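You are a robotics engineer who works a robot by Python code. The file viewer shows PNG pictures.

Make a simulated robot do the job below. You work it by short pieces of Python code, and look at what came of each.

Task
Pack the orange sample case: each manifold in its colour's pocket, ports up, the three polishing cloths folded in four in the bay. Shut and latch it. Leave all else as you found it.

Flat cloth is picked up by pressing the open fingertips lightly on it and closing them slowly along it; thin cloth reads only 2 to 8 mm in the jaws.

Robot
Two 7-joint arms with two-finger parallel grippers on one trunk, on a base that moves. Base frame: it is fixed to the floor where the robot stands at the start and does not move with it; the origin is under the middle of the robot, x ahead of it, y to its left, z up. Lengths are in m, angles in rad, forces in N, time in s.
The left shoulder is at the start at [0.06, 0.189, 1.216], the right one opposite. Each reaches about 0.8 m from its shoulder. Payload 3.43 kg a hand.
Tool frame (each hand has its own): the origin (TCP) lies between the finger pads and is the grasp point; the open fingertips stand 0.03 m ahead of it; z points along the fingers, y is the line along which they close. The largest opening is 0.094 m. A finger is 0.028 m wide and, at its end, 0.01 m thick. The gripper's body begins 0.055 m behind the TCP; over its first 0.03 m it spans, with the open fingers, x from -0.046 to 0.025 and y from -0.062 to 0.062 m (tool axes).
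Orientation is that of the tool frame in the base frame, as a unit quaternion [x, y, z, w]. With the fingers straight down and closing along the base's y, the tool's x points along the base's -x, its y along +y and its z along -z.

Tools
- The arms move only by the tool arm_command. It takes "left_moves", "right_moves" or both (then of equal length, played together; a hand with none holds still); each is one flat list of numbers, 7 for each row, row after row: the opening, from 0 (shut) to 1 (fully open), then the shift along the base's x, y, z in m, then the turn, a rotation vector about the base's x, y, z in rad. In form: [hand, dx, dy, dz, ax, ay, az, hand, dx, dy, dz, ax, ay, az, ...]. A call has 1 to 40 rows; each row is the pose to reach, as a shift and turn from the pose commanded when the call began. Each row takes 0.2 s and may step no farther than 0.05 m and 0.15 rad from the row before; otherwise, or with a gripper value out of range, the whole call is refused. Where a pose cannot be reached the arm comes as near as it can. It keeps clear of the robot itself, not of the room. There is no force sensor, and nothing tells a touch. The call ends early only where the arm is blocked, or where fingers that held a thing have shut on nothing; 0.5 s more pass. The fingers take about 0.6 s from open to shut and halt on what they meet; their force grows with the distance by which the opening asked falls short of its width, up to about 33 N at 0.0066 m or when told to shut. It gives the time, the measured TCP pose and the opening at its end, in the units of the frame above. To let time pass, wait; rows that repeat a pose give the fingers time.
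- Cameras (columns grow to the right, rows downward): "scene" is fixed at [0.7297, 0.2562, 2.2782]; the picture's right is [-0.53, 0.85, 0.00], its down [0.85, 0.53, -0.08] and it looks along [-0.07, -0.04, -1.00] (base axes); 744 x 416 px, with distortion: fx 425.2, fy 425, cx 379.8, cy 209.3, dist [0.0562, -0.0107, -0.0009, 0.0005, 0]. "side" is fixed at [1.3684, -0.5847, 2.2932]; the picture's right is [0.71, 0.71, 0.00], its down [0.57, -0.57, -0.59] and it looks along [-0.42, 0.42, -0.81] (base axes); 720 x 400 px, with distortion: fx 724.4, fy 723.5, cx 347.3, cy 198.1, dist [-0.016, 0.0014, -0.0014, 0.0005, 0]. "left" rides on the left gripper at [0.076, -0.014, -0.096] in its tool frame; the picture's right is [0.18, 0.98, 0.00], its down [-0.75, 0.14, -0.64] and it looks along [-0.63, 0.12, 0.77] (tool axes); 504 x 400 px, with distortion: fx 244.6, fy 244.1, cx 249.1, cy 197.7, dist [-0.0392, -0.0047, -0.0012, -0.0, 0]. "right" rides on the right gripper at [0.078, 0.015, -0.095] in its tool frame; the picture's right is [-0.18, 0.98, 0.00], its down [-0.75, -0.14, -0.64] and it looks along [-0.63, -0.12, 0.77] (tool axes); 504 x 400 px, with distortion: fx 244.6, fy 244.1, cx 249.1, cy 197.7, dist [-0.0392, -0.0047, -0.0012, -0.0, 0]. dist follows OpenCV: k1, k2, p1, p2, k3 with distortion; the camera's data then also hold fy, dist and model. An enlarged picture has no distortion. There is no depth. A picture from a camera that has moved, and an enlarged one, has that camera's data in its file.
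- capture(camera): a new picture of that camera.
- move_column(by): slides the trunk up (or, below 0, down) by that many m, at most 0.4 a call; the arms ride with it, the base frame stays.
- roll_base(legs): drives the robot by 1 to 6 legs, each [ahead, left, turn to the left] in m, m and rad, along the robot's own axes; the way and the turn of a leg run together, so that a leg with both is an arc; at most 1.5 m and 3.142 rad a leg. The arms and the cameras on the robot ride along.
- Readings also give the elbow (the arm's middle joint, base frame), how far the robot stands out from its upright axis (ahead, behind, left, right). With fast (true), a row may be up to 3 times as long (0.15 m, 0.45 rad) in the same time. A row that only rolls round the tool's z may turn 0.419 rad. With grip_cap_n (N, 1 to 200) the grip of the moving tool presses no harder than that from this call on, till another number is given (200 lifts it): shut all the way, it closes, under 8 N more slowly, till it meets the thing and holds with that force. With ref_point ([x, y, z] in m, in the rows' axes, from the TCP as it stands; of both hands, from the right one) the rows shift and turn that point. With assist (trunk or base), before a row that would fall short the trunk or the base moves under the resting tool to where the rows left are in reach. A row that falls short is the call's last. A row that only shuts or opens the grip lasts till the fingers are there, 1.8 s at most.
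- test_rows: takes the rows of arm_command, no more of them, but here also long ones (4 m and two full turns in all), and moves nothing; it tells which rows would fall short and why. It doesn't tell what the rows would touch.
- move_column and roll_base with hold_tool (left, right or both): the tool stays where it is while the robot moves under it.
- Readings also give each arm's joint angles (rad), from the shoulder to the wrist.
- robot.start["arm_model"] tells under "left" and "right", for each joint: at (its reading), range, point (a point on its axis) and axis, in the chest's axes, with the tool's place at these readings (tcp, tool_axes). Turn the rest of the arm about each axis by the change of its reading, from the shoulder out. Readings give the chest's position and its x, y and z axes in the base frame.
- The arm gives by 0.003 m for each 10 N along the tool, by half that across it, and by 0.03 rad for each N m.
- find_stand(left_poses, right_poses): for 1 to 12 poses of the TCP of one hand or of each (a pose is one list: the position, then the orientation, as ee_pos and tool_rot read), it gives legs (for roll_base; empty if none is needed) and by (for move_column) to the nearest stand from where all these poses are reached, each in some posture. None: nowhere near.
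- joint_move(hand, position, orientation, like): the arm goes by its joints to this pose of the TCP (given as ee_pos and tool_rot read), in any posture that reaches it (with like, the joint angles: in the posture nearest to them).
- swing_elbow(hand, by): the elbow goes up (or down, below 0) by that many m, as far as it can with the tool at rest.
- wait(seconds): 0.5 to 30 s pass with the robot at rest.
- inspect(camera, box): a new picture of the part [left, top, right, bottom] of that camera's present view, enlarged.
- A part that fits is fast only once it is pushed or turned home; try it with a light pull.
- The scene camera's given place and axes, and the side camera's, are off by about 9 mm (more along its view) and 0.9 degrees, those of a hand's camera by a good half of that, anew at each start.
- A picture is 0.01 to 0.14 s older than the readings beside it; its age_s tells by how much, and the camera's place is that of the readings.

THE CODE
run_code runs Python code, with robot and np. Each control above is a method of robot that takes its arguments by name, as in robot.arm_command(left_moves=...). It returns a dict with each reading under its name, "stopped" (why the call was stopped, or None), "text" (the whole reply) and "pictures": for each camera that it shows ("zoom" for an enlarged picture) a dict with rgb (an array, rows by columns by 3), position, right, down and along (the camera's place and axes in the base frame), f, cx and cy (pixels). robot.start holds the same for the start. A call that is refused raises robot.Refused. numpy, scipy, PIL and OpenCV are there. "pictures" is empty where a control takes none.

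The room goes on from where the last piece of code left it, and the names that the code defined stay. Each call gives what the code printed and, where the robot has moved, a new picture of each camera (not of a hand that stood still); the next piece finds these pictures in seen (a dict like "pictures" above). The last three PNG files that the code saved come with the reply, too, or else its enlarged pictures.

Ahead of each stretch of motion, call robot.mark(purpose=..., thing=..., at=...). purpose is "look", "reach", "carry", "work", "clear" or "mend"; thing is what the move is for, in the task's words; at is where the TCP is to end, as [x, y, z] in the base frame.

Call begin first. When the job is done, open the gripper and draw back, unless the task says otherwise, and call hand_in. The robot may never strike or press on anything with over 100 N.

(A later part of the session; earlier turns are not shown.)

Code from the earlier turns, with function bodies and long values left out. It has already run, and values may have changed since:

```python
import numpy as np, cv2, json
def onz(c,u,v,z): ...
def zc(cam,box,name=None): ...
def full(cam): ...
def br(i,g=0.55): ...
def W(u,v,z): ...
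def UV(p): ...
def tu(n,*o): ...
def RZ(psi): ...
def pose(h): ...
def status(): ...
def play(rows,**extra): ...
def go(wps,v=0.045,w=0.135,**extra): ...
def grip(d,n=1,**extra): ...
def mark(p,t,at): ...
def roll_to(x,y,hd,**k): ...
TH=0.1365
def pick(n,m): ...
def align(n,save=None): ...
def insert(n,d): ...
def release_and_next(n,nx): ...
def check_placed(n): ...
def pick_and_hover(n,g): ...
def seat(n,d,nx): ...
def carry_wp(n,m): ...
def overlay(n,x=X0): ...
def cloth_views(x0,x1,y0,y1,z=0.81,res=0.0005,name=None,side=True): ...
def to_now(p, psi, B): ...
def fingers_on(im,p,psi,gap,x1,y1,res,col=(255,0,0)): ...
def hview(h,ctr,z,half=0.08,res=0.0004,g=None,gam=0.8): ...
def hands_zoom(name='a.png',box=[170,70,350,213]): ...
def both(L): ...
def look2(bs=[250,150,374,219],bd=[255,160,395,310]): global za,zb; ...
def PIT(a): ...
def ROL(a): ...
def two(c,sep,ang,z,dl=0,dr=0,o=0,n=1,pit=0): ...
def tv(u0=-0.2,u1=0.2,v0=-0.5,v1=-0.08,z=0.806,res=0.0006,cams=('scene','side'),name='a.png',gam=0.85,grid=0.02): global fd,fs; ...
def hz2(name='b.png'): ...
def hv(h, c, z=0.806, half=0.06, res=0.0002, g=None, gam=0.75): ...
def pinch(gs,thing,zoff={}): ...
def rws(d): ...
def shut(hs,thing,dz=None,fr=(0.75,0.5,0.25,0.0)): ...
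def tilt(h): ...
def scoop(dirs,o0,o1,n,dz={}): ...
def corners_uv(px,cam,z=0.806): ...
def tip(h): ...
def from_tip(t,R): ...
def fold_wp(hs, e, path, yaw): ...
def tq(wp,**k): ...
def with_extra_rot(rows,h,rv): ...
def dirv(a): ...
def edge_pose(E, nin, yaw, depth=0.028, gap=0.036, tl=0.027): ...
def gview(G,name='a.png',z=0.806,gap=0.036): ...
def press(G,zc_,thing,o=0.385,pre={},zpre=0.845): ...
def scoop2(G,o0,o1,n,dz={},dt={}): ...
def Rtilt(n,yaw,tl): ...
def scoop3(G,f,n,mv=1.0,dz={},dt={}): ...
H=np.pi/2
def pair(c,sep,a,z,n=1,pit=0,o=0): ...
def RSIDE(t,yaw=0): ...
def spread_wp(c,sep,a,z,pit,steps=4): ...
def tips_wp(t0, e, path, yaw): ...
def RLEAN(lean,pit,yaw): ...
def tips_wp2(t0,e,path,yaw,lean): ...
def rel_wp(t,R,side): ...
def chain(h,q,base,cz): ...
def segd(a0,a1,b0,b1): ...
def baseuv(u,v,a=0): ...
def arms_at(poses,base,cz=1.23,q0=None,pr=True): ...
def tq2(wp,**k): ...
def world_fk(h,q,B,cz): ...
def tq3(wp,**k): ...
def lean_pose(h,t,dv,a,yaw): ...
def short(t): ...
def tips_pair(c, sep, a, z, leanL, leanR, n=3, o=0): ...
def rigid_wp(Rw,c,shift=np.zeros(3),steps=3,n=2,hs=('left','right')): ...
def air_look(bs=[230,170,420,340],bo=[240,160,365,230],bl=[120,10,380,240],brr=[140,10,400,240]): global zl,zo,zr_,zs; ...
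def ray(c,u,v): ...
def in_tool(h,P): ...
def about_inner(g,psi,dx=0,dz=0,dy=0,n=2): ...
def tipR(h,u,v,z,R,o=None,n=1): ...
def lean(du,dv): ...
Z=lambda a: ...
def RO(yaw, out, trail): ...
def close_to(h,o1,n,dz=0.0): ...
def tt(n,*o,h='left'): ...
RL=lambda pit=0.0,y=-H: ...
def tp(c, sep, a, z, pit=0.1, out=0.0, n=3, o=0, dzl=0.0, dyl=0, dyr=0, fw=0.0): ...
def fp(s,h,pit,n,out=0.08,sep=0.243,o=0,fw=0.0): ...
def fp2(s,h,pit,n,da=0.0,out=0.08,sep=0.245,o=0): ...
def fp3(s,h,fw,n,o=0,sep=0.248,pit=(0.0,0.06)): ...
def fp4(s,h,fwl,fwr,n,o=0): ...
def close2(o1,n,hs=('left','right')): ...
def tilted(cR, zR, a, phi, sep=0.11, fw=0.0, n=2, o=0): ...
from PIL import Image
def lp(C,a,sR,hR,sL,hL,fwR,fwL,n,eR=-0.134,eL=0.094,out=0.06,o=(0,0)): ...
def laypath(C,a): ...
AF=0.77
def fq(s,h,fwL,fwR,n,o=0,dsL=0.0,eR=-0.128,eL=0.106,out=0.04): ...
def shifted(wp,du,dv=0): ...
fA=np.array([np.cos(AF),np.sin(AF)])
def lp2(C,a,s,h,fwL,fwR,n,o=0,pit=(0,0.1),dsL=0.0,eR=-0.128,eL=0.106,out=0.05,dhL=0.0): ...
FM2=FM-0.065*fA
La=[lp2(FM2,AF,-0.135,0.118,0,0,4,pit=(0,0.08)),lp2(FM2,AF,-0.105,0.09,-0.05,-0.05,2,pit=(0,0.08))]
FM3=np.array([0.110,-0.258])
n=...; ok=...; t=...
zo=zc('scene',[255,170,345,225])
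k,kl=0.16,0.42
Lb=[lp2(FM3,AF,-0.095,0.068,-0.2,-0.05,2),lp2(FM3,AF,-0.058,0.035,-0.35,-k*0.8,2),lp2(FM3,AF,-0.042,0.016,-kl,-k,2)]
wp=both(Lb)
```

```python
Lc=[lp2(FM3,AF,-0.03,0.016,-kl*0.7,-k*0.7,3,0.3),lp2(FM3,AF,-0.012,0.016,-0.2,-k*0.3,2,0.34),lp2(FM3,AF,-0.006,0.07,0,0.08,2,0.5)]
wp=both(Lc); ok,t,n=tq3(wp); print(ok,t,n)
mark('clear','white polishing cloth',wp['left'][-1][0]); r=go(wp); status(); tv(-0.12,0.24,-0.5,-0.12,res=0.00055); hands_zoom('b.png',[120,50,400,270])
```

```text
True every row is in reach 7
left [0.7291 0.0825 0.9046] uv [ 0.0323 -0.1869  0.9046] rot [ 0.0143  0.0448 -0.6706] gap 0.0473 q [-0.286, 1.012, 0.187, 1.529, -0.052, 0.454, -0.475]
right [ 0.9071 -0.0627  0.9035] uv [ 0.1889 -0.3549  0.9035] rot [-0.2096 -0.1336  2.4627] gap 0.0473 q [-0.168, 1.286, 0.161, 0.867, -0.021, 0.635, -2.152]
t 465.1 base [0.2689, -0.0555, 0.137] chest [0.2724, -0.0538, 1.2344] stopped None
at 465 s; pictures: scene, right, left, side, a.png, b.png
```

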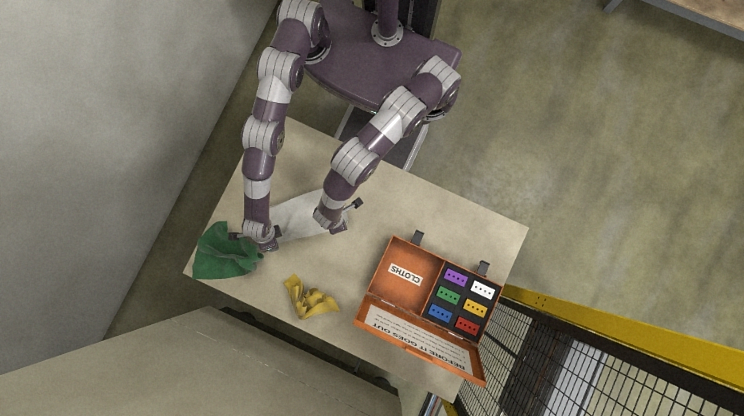

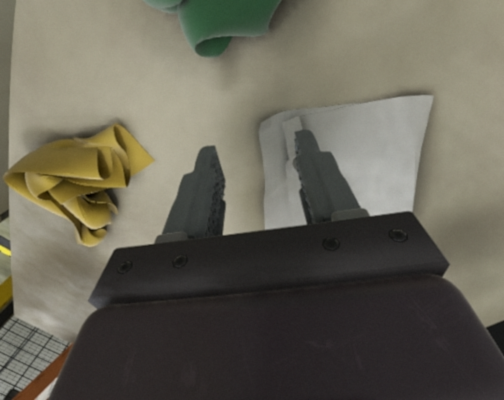

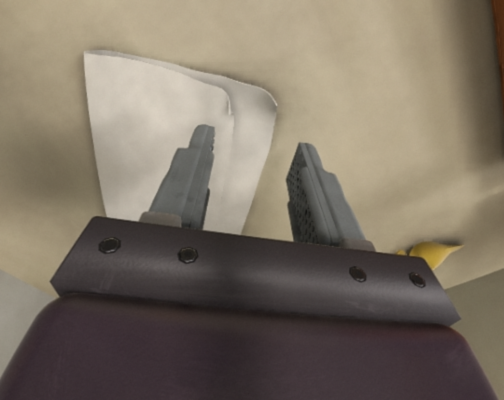

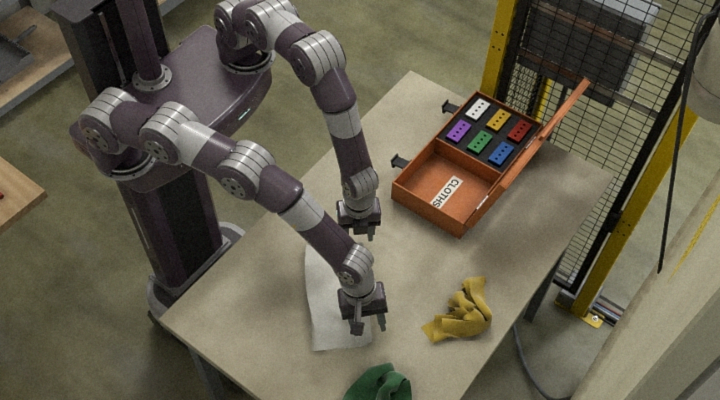

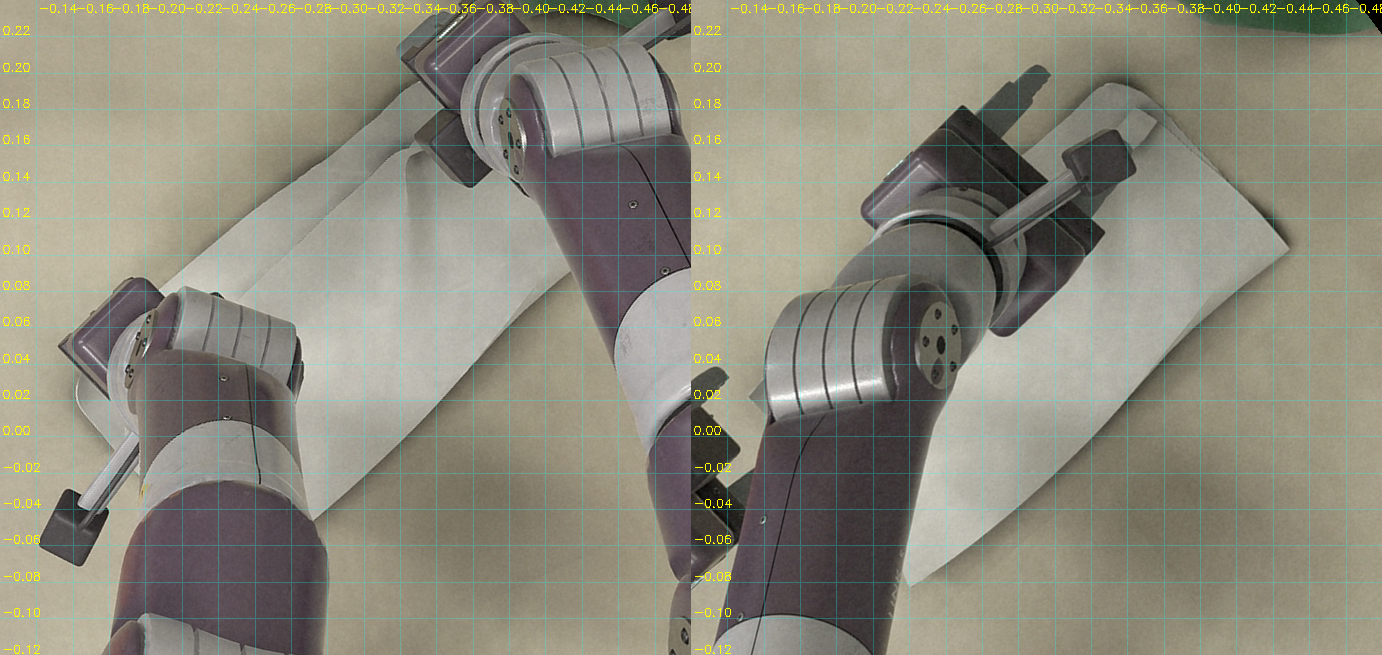

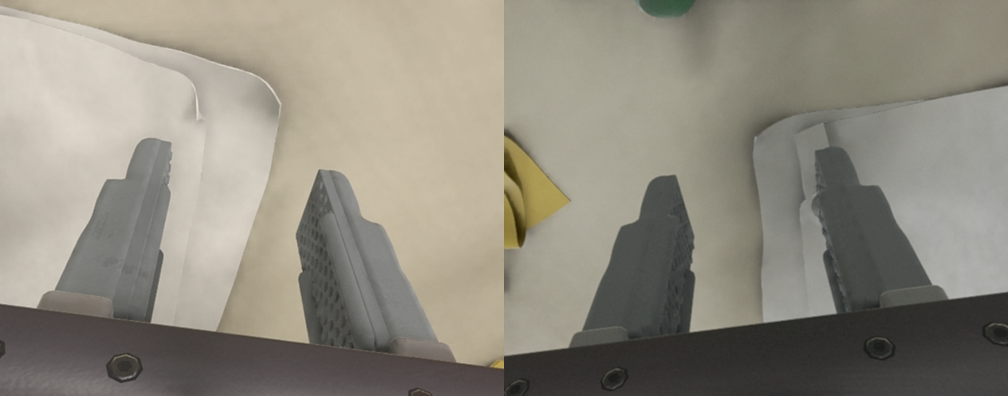

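```python
def mid_pose(C,a,sL,sR,zL,zR,o,n,eL=0.0,eR=0.0,pit=0.011):
    f=np.array([np.cos(a),np.sin(a)]); e=np.array([-f[1],f[0]]); a2=a-H
    l=np.array(C)+sL*f+eL*e; r=np.array(C)+sR*f+eR*e
    return (W(l[0],l[1],zL),PIT(pit)*RZ(TH+a2-H),o,n),(W(r[0],r[1],zR),PIT(pit)*RZ(TH+a2+H),o,n)
m1=mid_pose(FM3,AF,-0.005,-0.122,0.885,0.885,0.64,4)
# half way: the hands pass round each other
hl=(W(0.085,-0.205,0.905),RZ(TH+AF-H-0.8),0.58,5); hr=(W(0.10,-0.385,0.905),PIT(0.04)*RZ(TH+AF+H-0.8),0.58,5)
wp=both([(hl,hr),m1]); ok,t,n=tq3(wp); print(ok,t,n)
if ok:
    mark('reach','white polishing cloth',wp['left'][-1][0]); r=go(wp); status(); tv(-0.12,0.24,-0.5,-0.12,res=0.00055)
    Image.fromarray(np.hstack([hv('left',(0.09,-0.275),half=0.08,res=0.00025),hv('right',(0.03,-0.335),half=0.08,res=0.00025)])).save('b.png')
```

```text
True every row is in reach 12
left [0.8117 0.0182 0.8849] uv [ 0.1054 -0.2618  0.8849] rot [ 0.0149  0.0025 -2.2348] gap 0.0592 q [-0.379, 1.319, 0.042, 1.065, -0.014, 0.707, -1.981]
right [ 0.7395 -0.0735  0.8859] uv [ 0.0214 -0.3428  0.8859] rot [-0.0083 -0.0145  0.9067] gap 0.0603 q [-0.26, 0.881, 0.485, 1.417, -0.021, 0.34, -0.489]
t 468.0 base [0.2689, -0.0555, 0.137] chest [0.2715, -0.0536, 1.2344] stopped None
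at 468 s; pictures: scene, right, left, side, a.png, b.png
```

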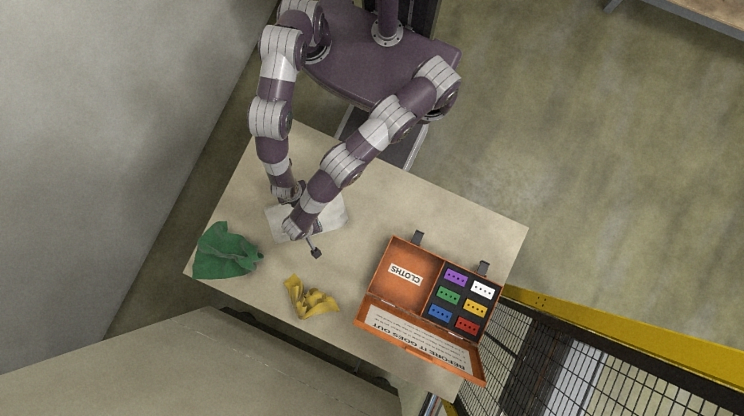

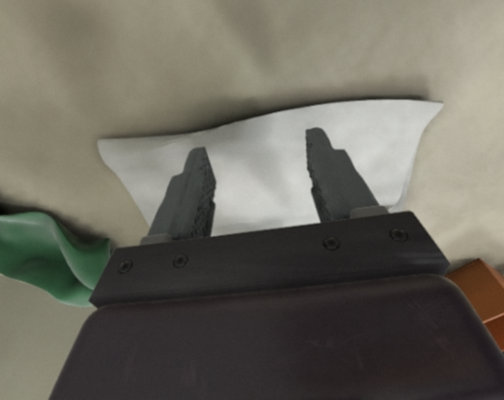

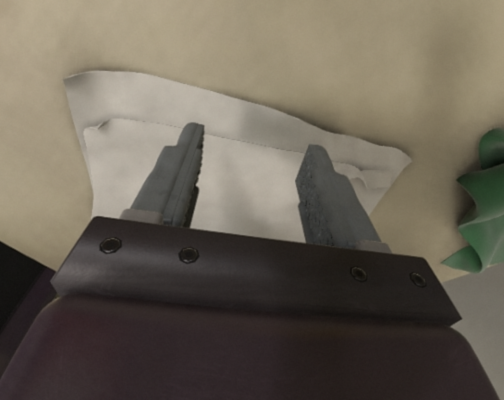

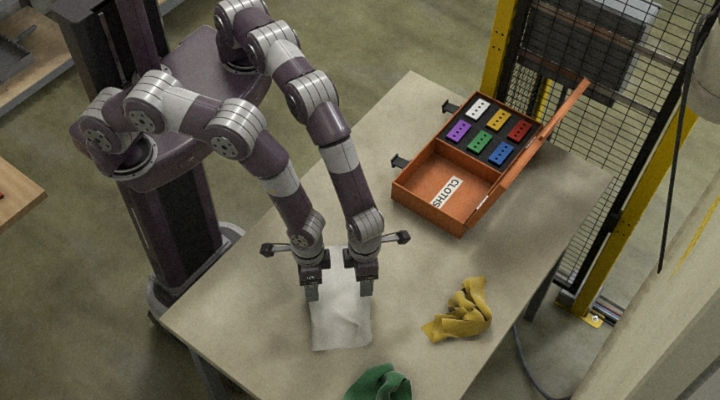

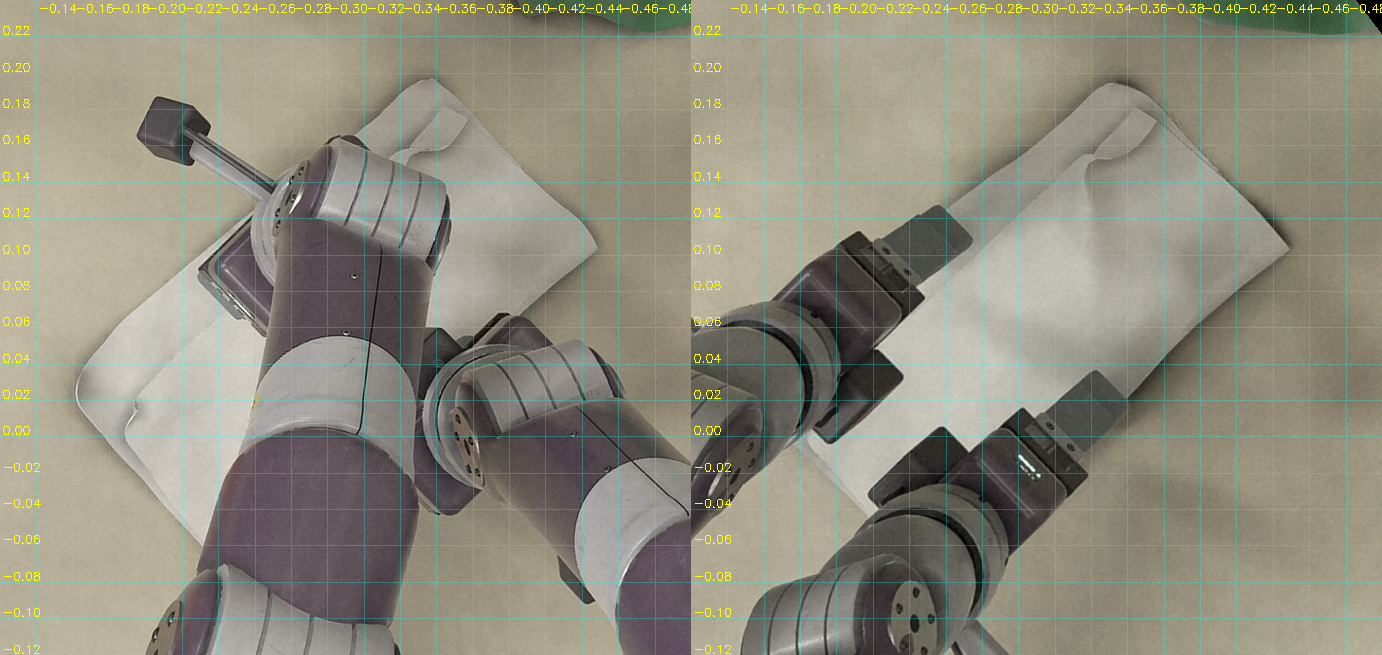

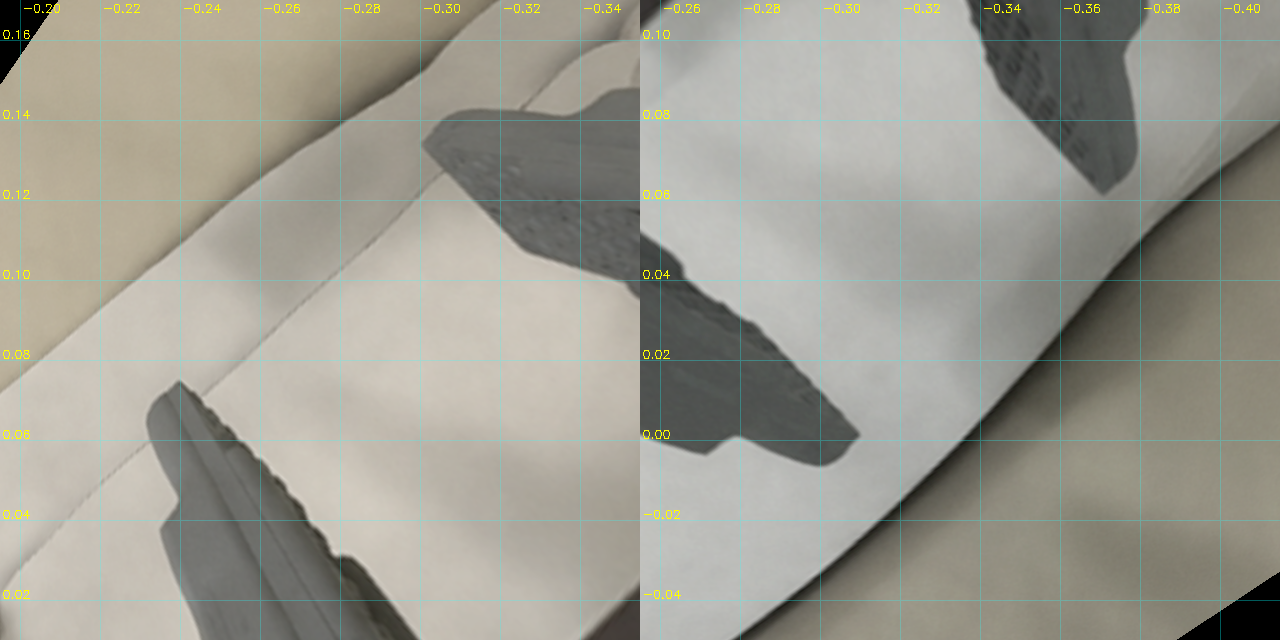

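```python
wp=both([mid_pose(FM3,AF,-0.002,-0.122,0.845,0.845,0.64,2,eL=0.001,eR=0.006),mid_pose(FM3,AF,-0.002,-0.122,0.8328,0.832,0.64,2,eL=0.001,eR=0.006)]); ok,t,n=tq3(wp); print(ok,t,n)
mark('reach','white polishing cloth',wp['left'][-1][0]); r=go(wp); status(); print(tilt('left'),tilt('right')); hands_zoom('b.png',[150,60,370,235])
```

```text
True every row is in reach 4
left [0.8142 0.0216 0.8362] uv [ 0.1083 -0.2588  0.8362] rot [ 0.0149 -0.0075 -2.2322] gap 0.0592 q [-0.368, 1.48, 0.03, 0.92, -0.005, 0.696, -1.998]
right [ 0.7358 -0.0692  0.8347] uv [ 0.0183 -0.3381  0.8347] rot [-0.0021 -0.0124  0.9067] gap 0.0601 q [-0.271, 1.038, 0.49, 1.307, -0.007, 0.293, -0.494]
t 469.1 base [0.2689, -0.0555, 0.137] chest [0.2703, -0.0544, 1.2348] stopped None
[ 0.0133 -0.0019] [0.012  0.0018]
at 469 s; pictures: scene, right, left, side, b.png
```

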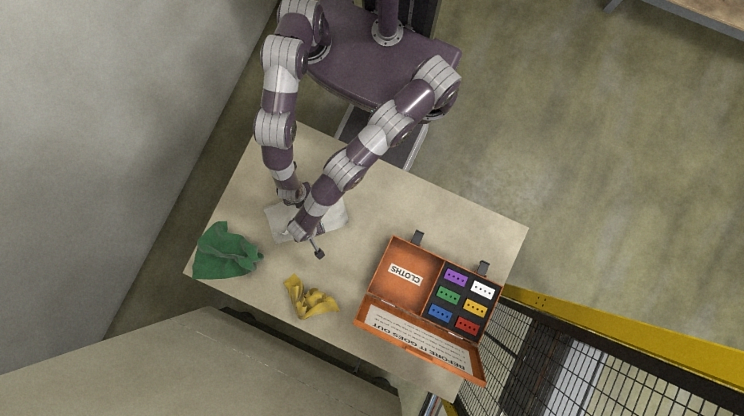

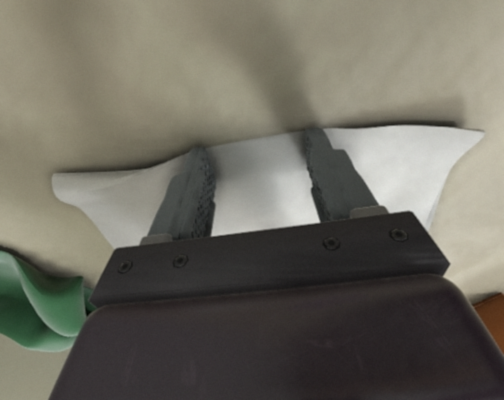

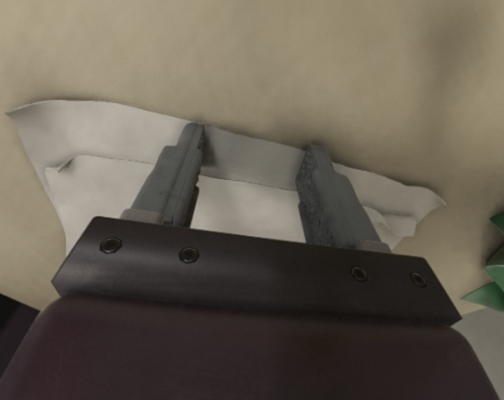

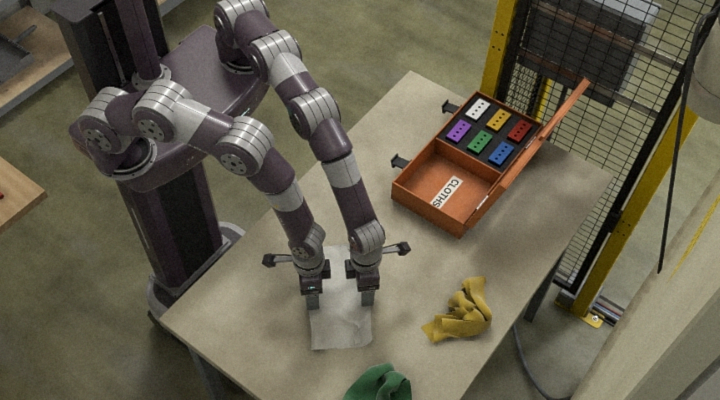

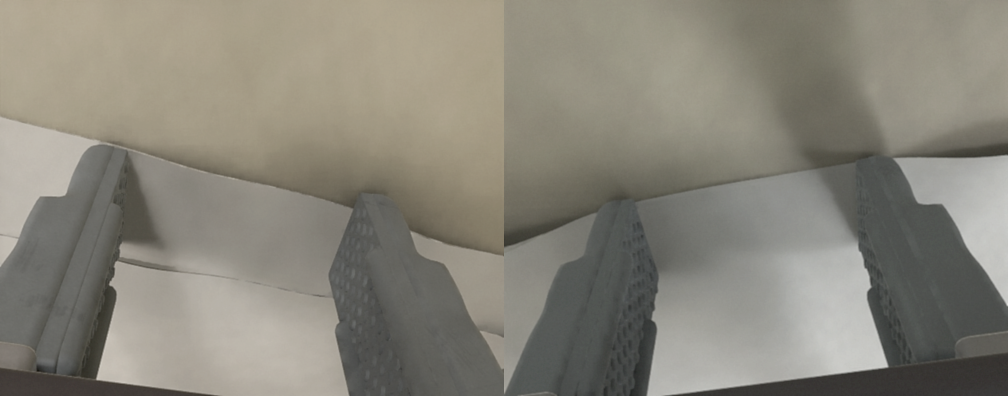

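```python
mark('work','white polishing cloth',pose('left')[0])
rows={h:np.array([[0.64+(0.25-0.64)*k/5,0,0,dz,0,0,0] for k in range(1,6)]) for h,dz in (('left',-0.0),('right',0.0))}
r=play(rows); print(r['left_finger_gap'],r['right_finger_gap'],r['left_ee_pos'][2],r['right_ee_pos'][2],r['stopped']); hands_zoom('b.png',[150,60,370,235])
zs=zc('side',[290,260,400,360]); Image.fromarray(br(zs['rgb'],0.8)).save('a.png')
```

```text
0.0221 0.0216 0.8361 0.8345 None
at 471 s; pictures: scene, right, left, side, b.png, a.png
```

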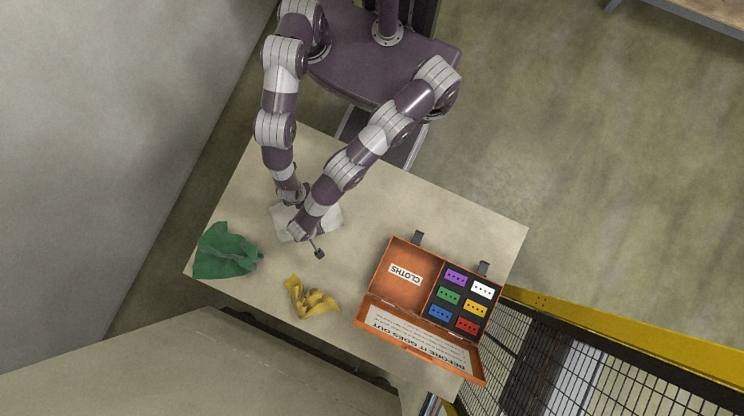

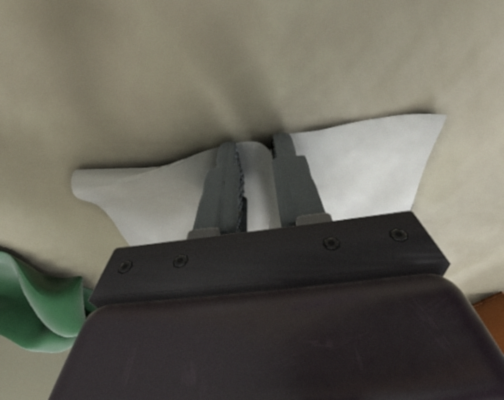

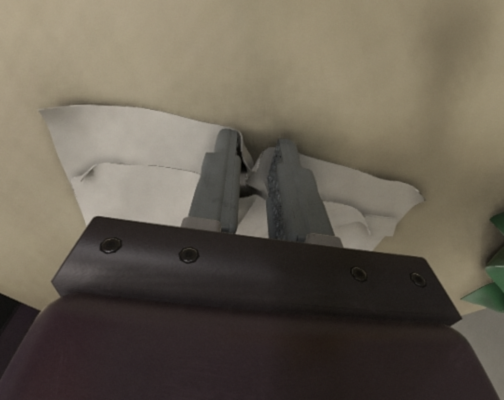

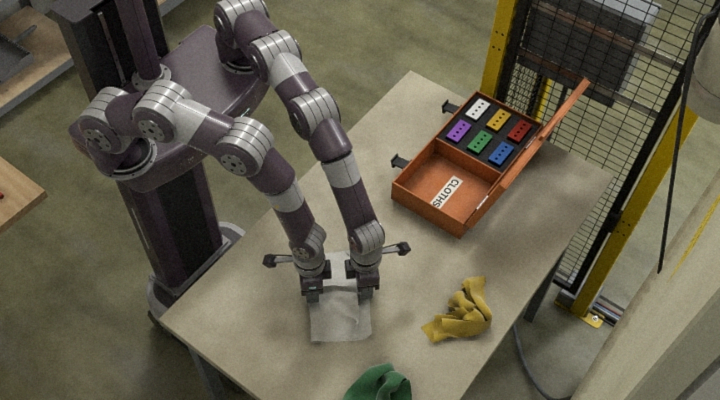

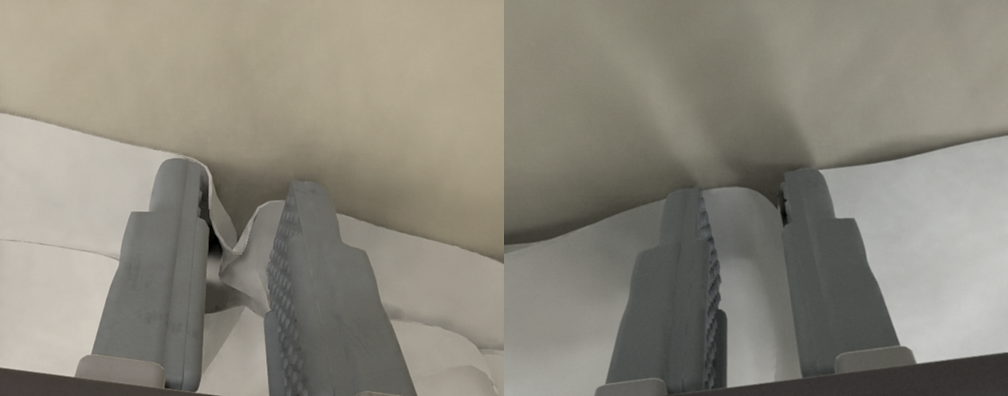

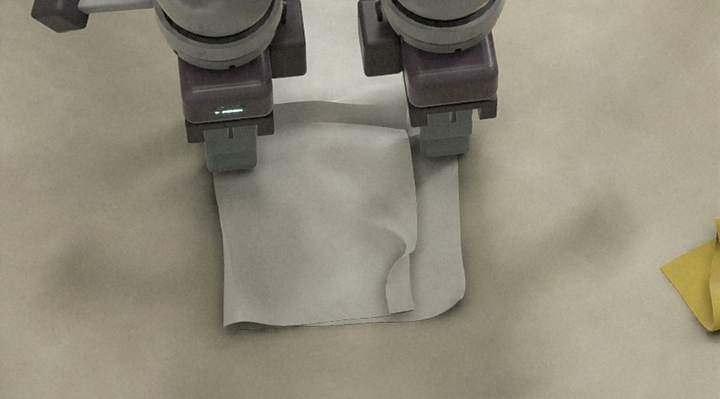

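```python
r=close2(0,3); 
if min(r['left_finger_gap'],r['right_finger_gap'])>0.005: r=grip({'left':0,'right':0},1)
status(); hands_zoom('b.png',[150,60,370,235])
zs=zc('side',[290,260,400,360]); Image.fromarray(br(zs['rgb'],0.8)).save('a.png')
```

```text
{'left': (0.007, 0.8362), 'right': (0.0029, 0.8345)} None
left [0.8152 0.0218 0.8362] uv [ 0.1093 -0.2587  0.8362] rot [ 0.0149 -0.0075 -2.2322] gap 0.007 q [-0.367, 1.484, 0.026, 0.915, -0.002, 0.703, -2.0]
right [ 0.737  -0.0692  0.8345] uv [ 0.0195 -0.3382  0.8345] rot [ 0.0021 -0.0083  0.9094] gap 0.0029 q [-0.267, 1.042, 0.485, 1.3, 0.007, 0.305, -0.513]
t 477.1 base [0.2689, -0.0555, 0.137] chest [0.2703, -0.0541, 1.2344] stopped None
at 477 s; pictures: scene, right, left, side, b.png, a.png
```

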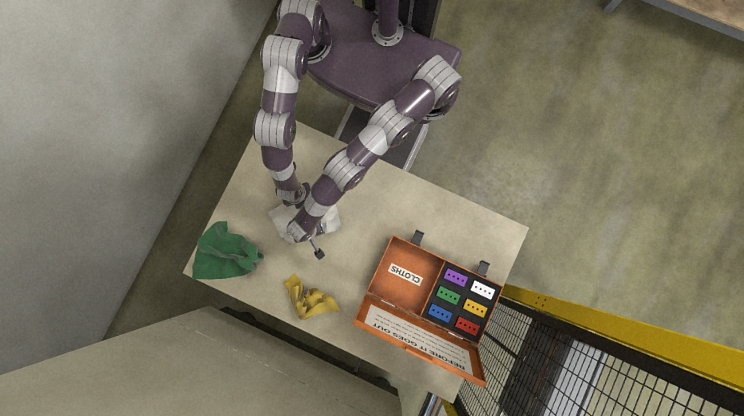

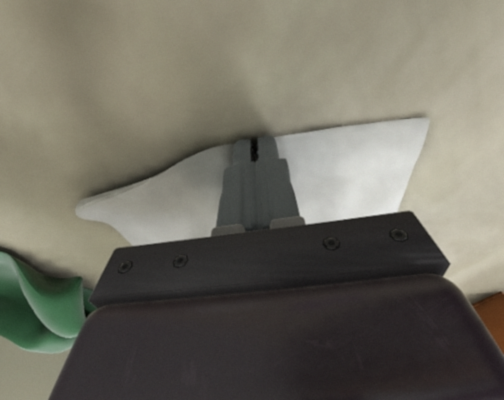

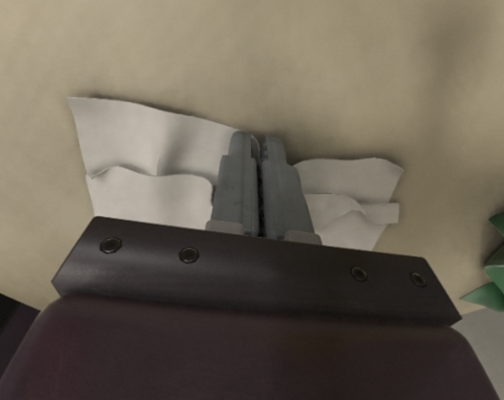

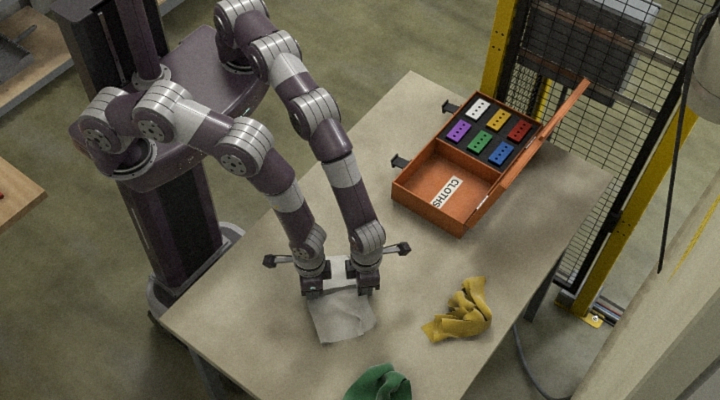

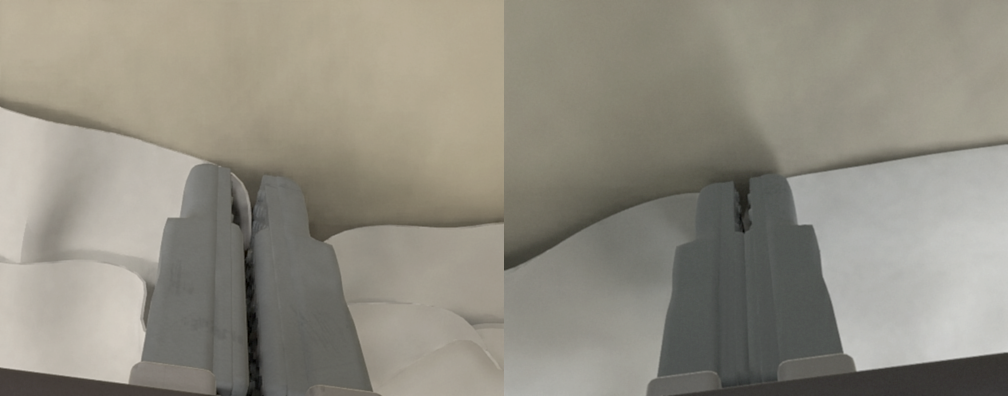

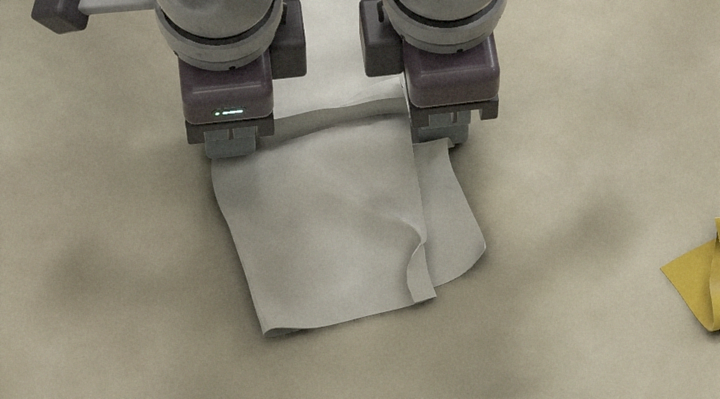

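```python
wp=both([mid_pose(FM3,AF,-0.002,-0.122,0.845,0.845,0,2,eL=0.001,eR=0.006),mid_pose(FM3-0.01*fA,AF,-0.001,-0.123,1.0,1.0,0,5,eL=0.003,eR=0.004,pit=0.05)]); ok,t,n=tq3(wp); print(ok,t,n)
mark('carry','white polishing cloth',wp['left'][-1][0]); r=go(wp); status(); hands_zoom('b.png',[130,20,390,230])
zs=zc('side',[270,230,400,330]); Image.fromarray(br(zs['rgb'],0.8)).save('a.png')
```

```text
True every row is in reach 7
left [0.8061 0.0154 0.9966] uv [ 0.0994 -0.2638  0.9966] rot [ 0.0571 -0.0199 -2.2299] gap 0.0021 q [-0.389, 0.995, 0.072, 1.278, -0.026, 0.75, -1.96]
right [ 0.7307 -0.0796  0.9971] uv [ 0.0118 -0.3477  0.9971] rot [-0.0207 -0.0497  0.9092] gap 0.0029 q [-0.262, 0.543, 0.468, 1.639, -0.045, 0.44, -0.468]
t 479.1 base [0.2689, -0.0555, 0.137] chest [0.2721, -0.0537, 1.2343] stopped None
at 480 s; pictures: scene, right, left, side, b.png, a.png
```

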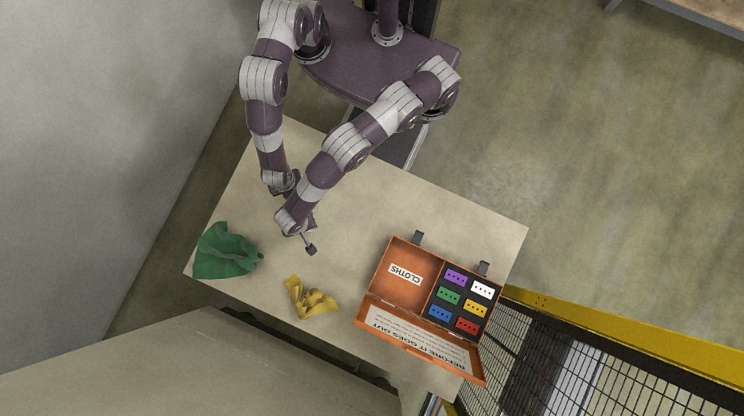

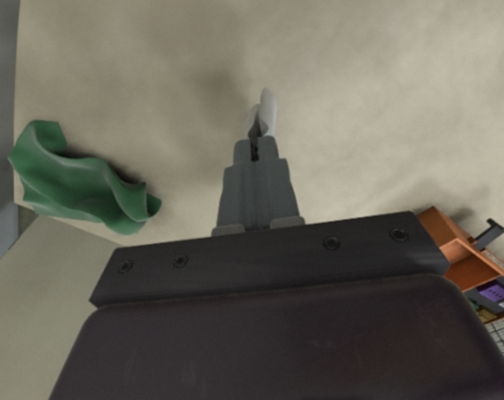

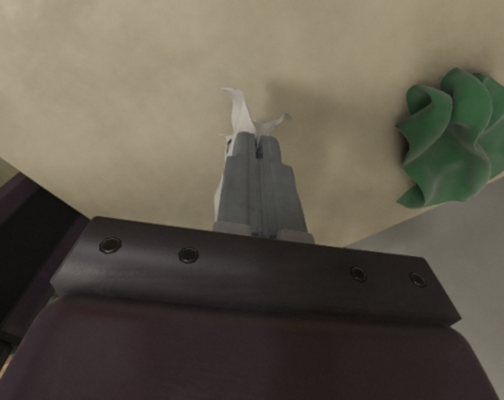

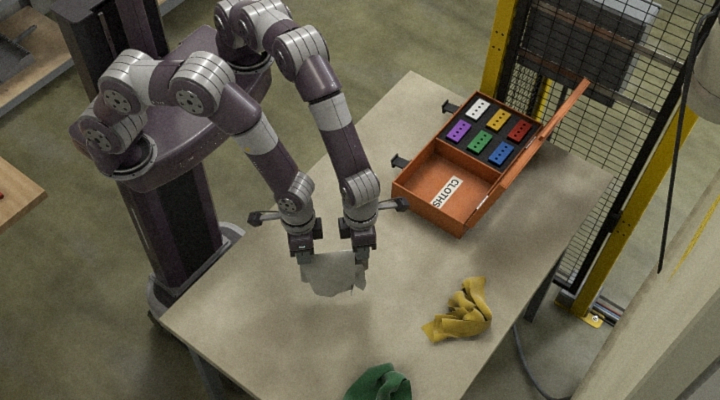

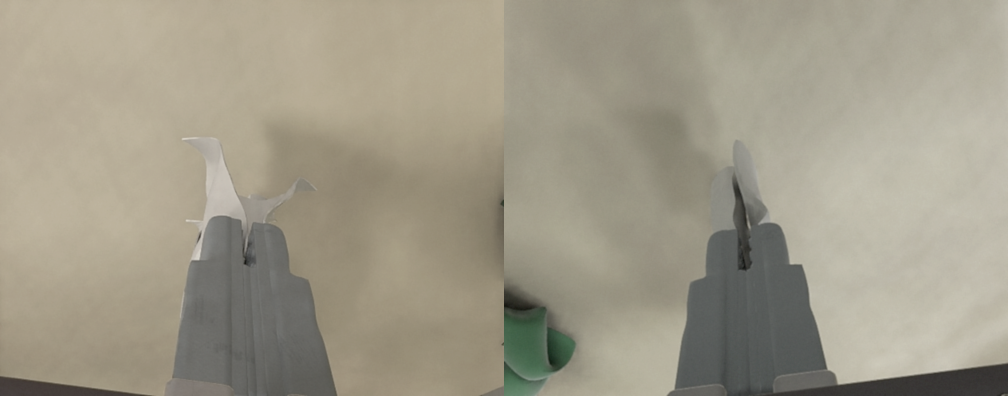

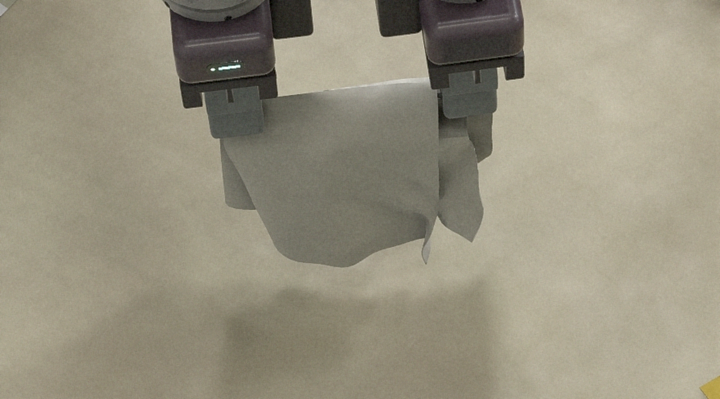

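```python
SEP=0.123
L=[tp((0.07,-0.25),SEP,-0.4,1.0,0.08,n=3),tp((0.085,-0.19),SEP,0.0,1.012,0.15,n=3)]
wp=both(L); ok,t,n=tq3(wp); print(ok,t,n)
if ok:
    mark('carry','white polishing cloth',W(0.13,0.16,1.04)); r=go(wp)
    if not r['stopped']: r=roll_to(*baseuv(-0.40,0.028,0.0))
    status(); print(UV(tip('left')),UV(tip('right')))
    hands_zoom('b.png',[130,20,390,230])
    zs=zc('side',[370,90,530,240]); Image.fromarray(br(zs['rgb'],0.8)).save('a.png')
```

```text
True every row is in reach 7
[0.04249321029210795, 0.28894716221490263, -0.0005000000000000004] None
left [0.7728 0.4382 1.041 ] uv [0.124  0.1596 1.041 ] rot [ 0.1201 -0.107  -1.4303] gap 0.0021 q [-0.131, 0.667, 0.185, 1.628, -0.038, 0.511, -1.41]
right [0.789  0.3159 1.0418] uv [0.1234 0.0362 1.0418] rot [-0.1111 -0.1269  1.7021] gap 0.0029 q [-0.429, 0.703, 0.302, 1.344, -0.103, 0.656, -1.058]
t 485.7 base [0.2755, 0.232, 0.138] chest [0.2758, 0.2353, 1.2343] stopped None
[0.1284 0.1595 1.0113] [0.1278 0.0362 1.0121]
at 486 s; pictures: scene, right, left, side, b.png, a.png
```

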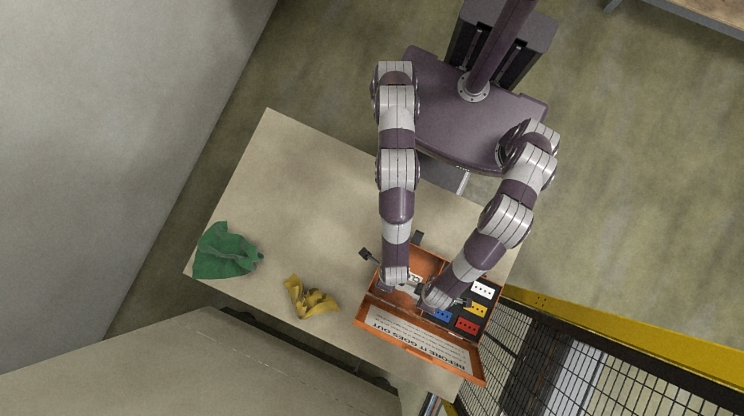

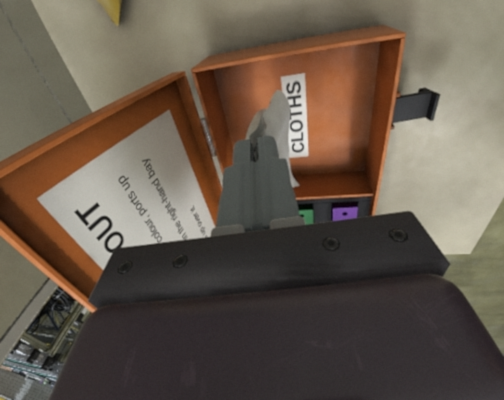

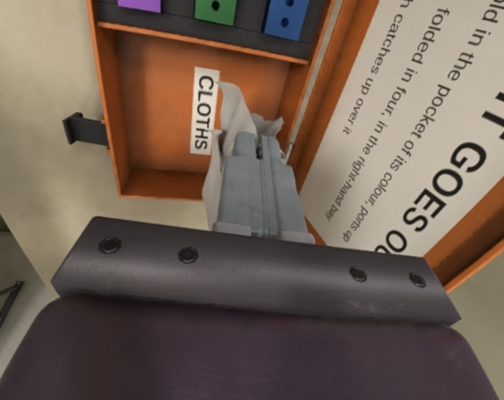

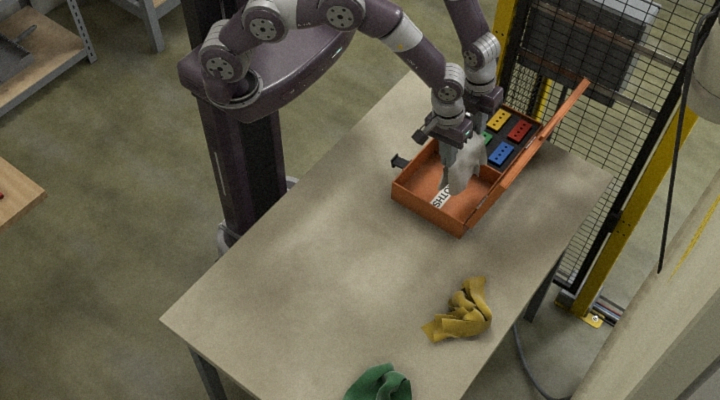

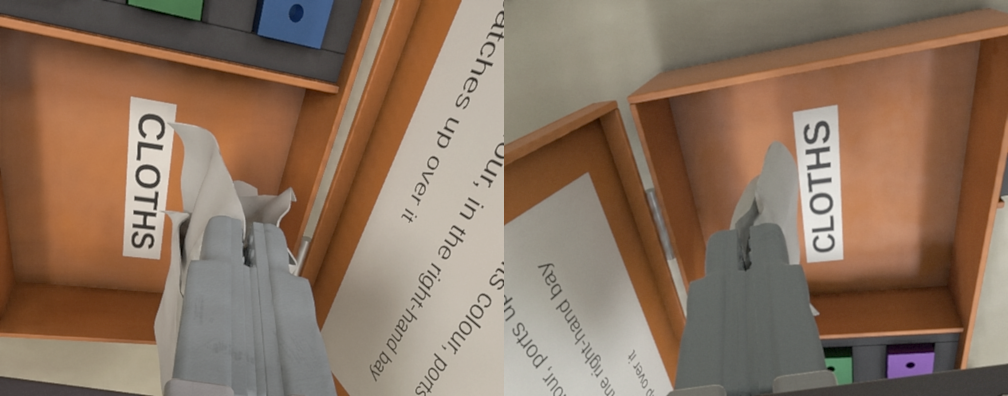

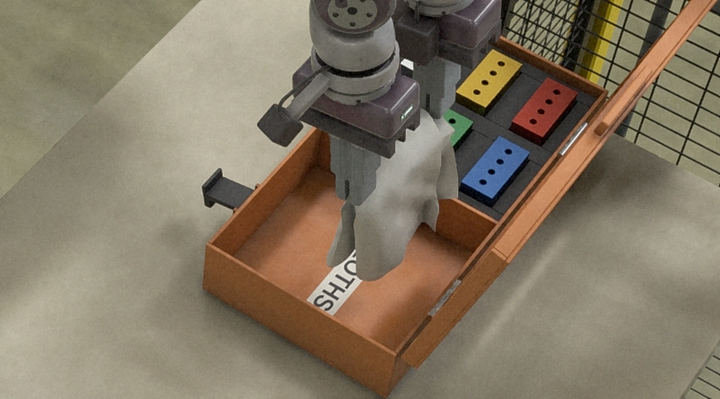

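```python
cr=full('right'); cl=full('left')
for nme,c,px in (('R front-right',cr,(404,33)),('R back-right',cr,(192,69)),('L front-right',cl,(121,197))):
    print(nme,UV(onz(c,*px,0.872)))
zl=zc('left',[130,20,390,230]); zr_=zc('right',[130,20,390,230]); zs=zc('side',[370,90,530,240])
tu('far page corner',(zl,294,188),(zs,455,200))
tu('near page corner',(zl,170,124),(zr_,816-504,314))
```

```text
R front-right [0.0105 0.0022 0.872 ]
R back-right [0.2129 0.     0.872 ]
L front-right [ 0.0049 -0.0022  0.872 ]
far page corner [0.1728 0.1509 0.9194] [0.0021, 0.0021]
near page corner [0.1141 0.1609 0.8755] [0.0028, 0.0028]
at 487 s; pictures: 1474_zoom.png, 1475_zoom.png, 1476_zoom.png
```

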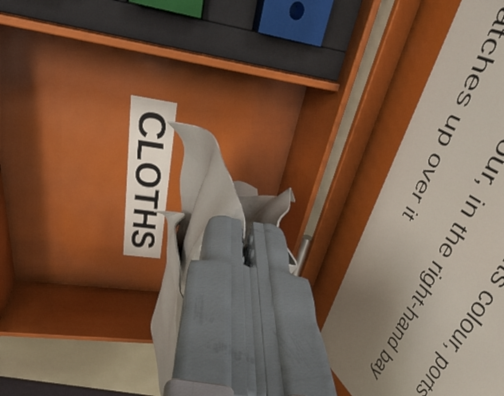

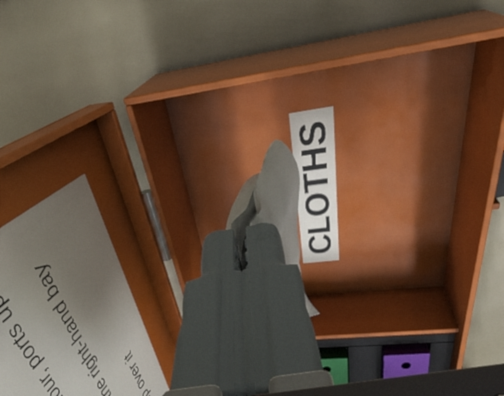

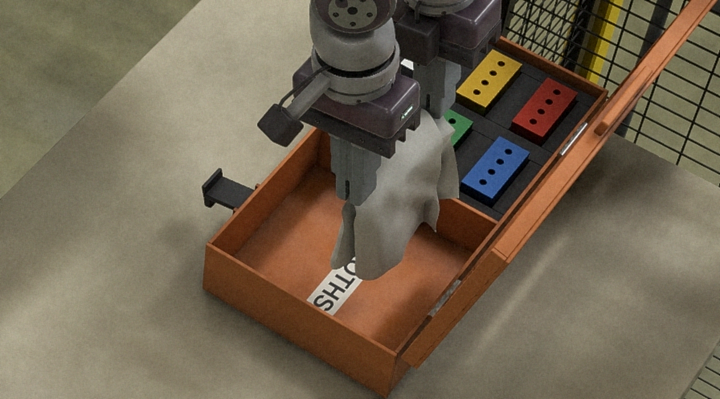

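```python
zs=zc('side',[430,130,500,205]); zr_=zc('right',[220,80,330,200]); zl=zc('left',[195,70,305,170])
Image.fromarray(br(zs['rgb'],0.8)).save('a.png'); Image.fromarray(br(np.hstack([zl['rgb'],zr_['rgb']]),0.8)).save('b.png')
```

```text
at 487 s; pictures: a.png, b.png
```

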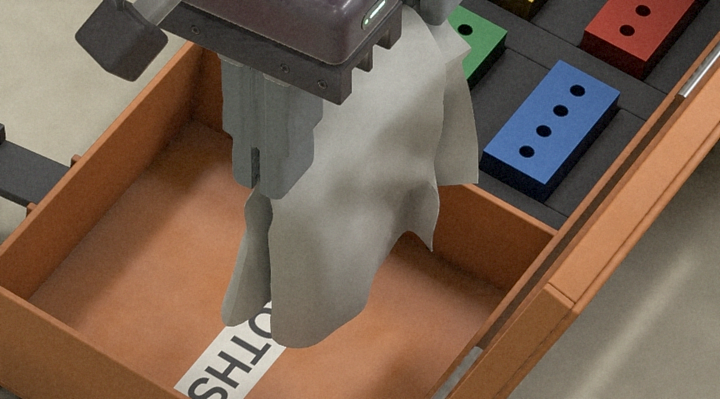

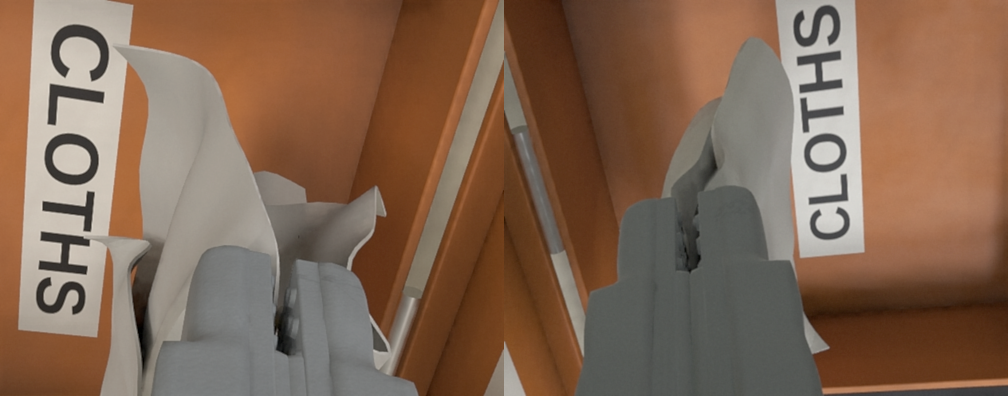

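```python
tu('far bottom corner a',(zs,478,183),(zl,385,215))
tu('far bottom corner b',(zs,478,183),(zl,376,187))
tu('kink',(zs,471,49),(zl,390,350))
tu('near bottom corner',(zl,113,45),(zr_,324,349))
tu('near top corner',(zl,88,237),(zr_,324,349))
tu('near fold corner',(zs,226,324),(zr_,250,38))
tu('far fold corner',(zs,290,345),(zr_,213,99))
```

```text
far bottom corner a [0.1743 0.1481 0.9269] [0.0002, 0.0002]
far bottom corner b [0.1724 0.1525 0.9212] [0.0004, 0.0004]
kink [0.1535 0.1542 1.0002] [0.0006, 0.0006]
near bottom corner [0.1109 0.1617 0.8748] [0.0011, 0.0011]
near top corner [0.1074 0.129  0.9177] [0.0021, 0.0021]
near fold corner [0.1227 0.0212 0.9129] [0.001, 0.001]
far fold corner [0.1418 0.0489 0.8821] [0.0004, 0.0004]
at 487 s; pictures: none, as the robot has not moved
```

```python
def bay(u,z,pit,n,o=0,v=0.099,sep=None): return tp((u,v),SEP if sep is None else sep,0.0,z,pit,n=n,o=o)
L=[bay(0.15,0.962,0.22,2),bay(0.183,0.94,0.3,2),bay(0.152,0.905,0.3,2),bay(0.108,0.863,0.3,2),bay(0.078,0.836,0.3,2),bay(0.068,0.823,0.28,1)]
wp=both(L); ok,t,n=tq3(wp); print(ok,t,n)
if ok:
    mark('carry','white polishing cloth',wp['left'][-1][0]); r=go(wp); status()
    hands_zoom('b.png',[130,20,450,270])
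    zs=zc('side',[385,120,505,240]); zo=zc('scene',[360,230,460,320]); Image.fromarray(br(np.vstack([zs['rgb'],zo['rgb'][:,:720]]),0.8)).save('a.png')
```

```text
True every row is in reach 11
left [0.7086 0.4294 0.8521] uv [0.0592 0.1596 0.8521] rot [ 0.2321 -0.2014 -1.4276] gap 0.0021 q [-0.162, 0.543, 1.297, 0.977, -0.777, 0.065, -0.644]
right [0.7252 0.308  0.8537] uv [0.0591 0.0371 0.8537] rot [-0.2066 -0.2452  1.6911] gap 0.0029 q [-0.529, 0.778, 0.935, 1.061, -0.869, 0.183, -0.19]
t 489.8 base [0.2755, 0.2321, 0.138] chest [0.2747, 0.234, 1.2344] stopped None
at 490 s; pictures: scene, right, left, side, b.png, a.png
```

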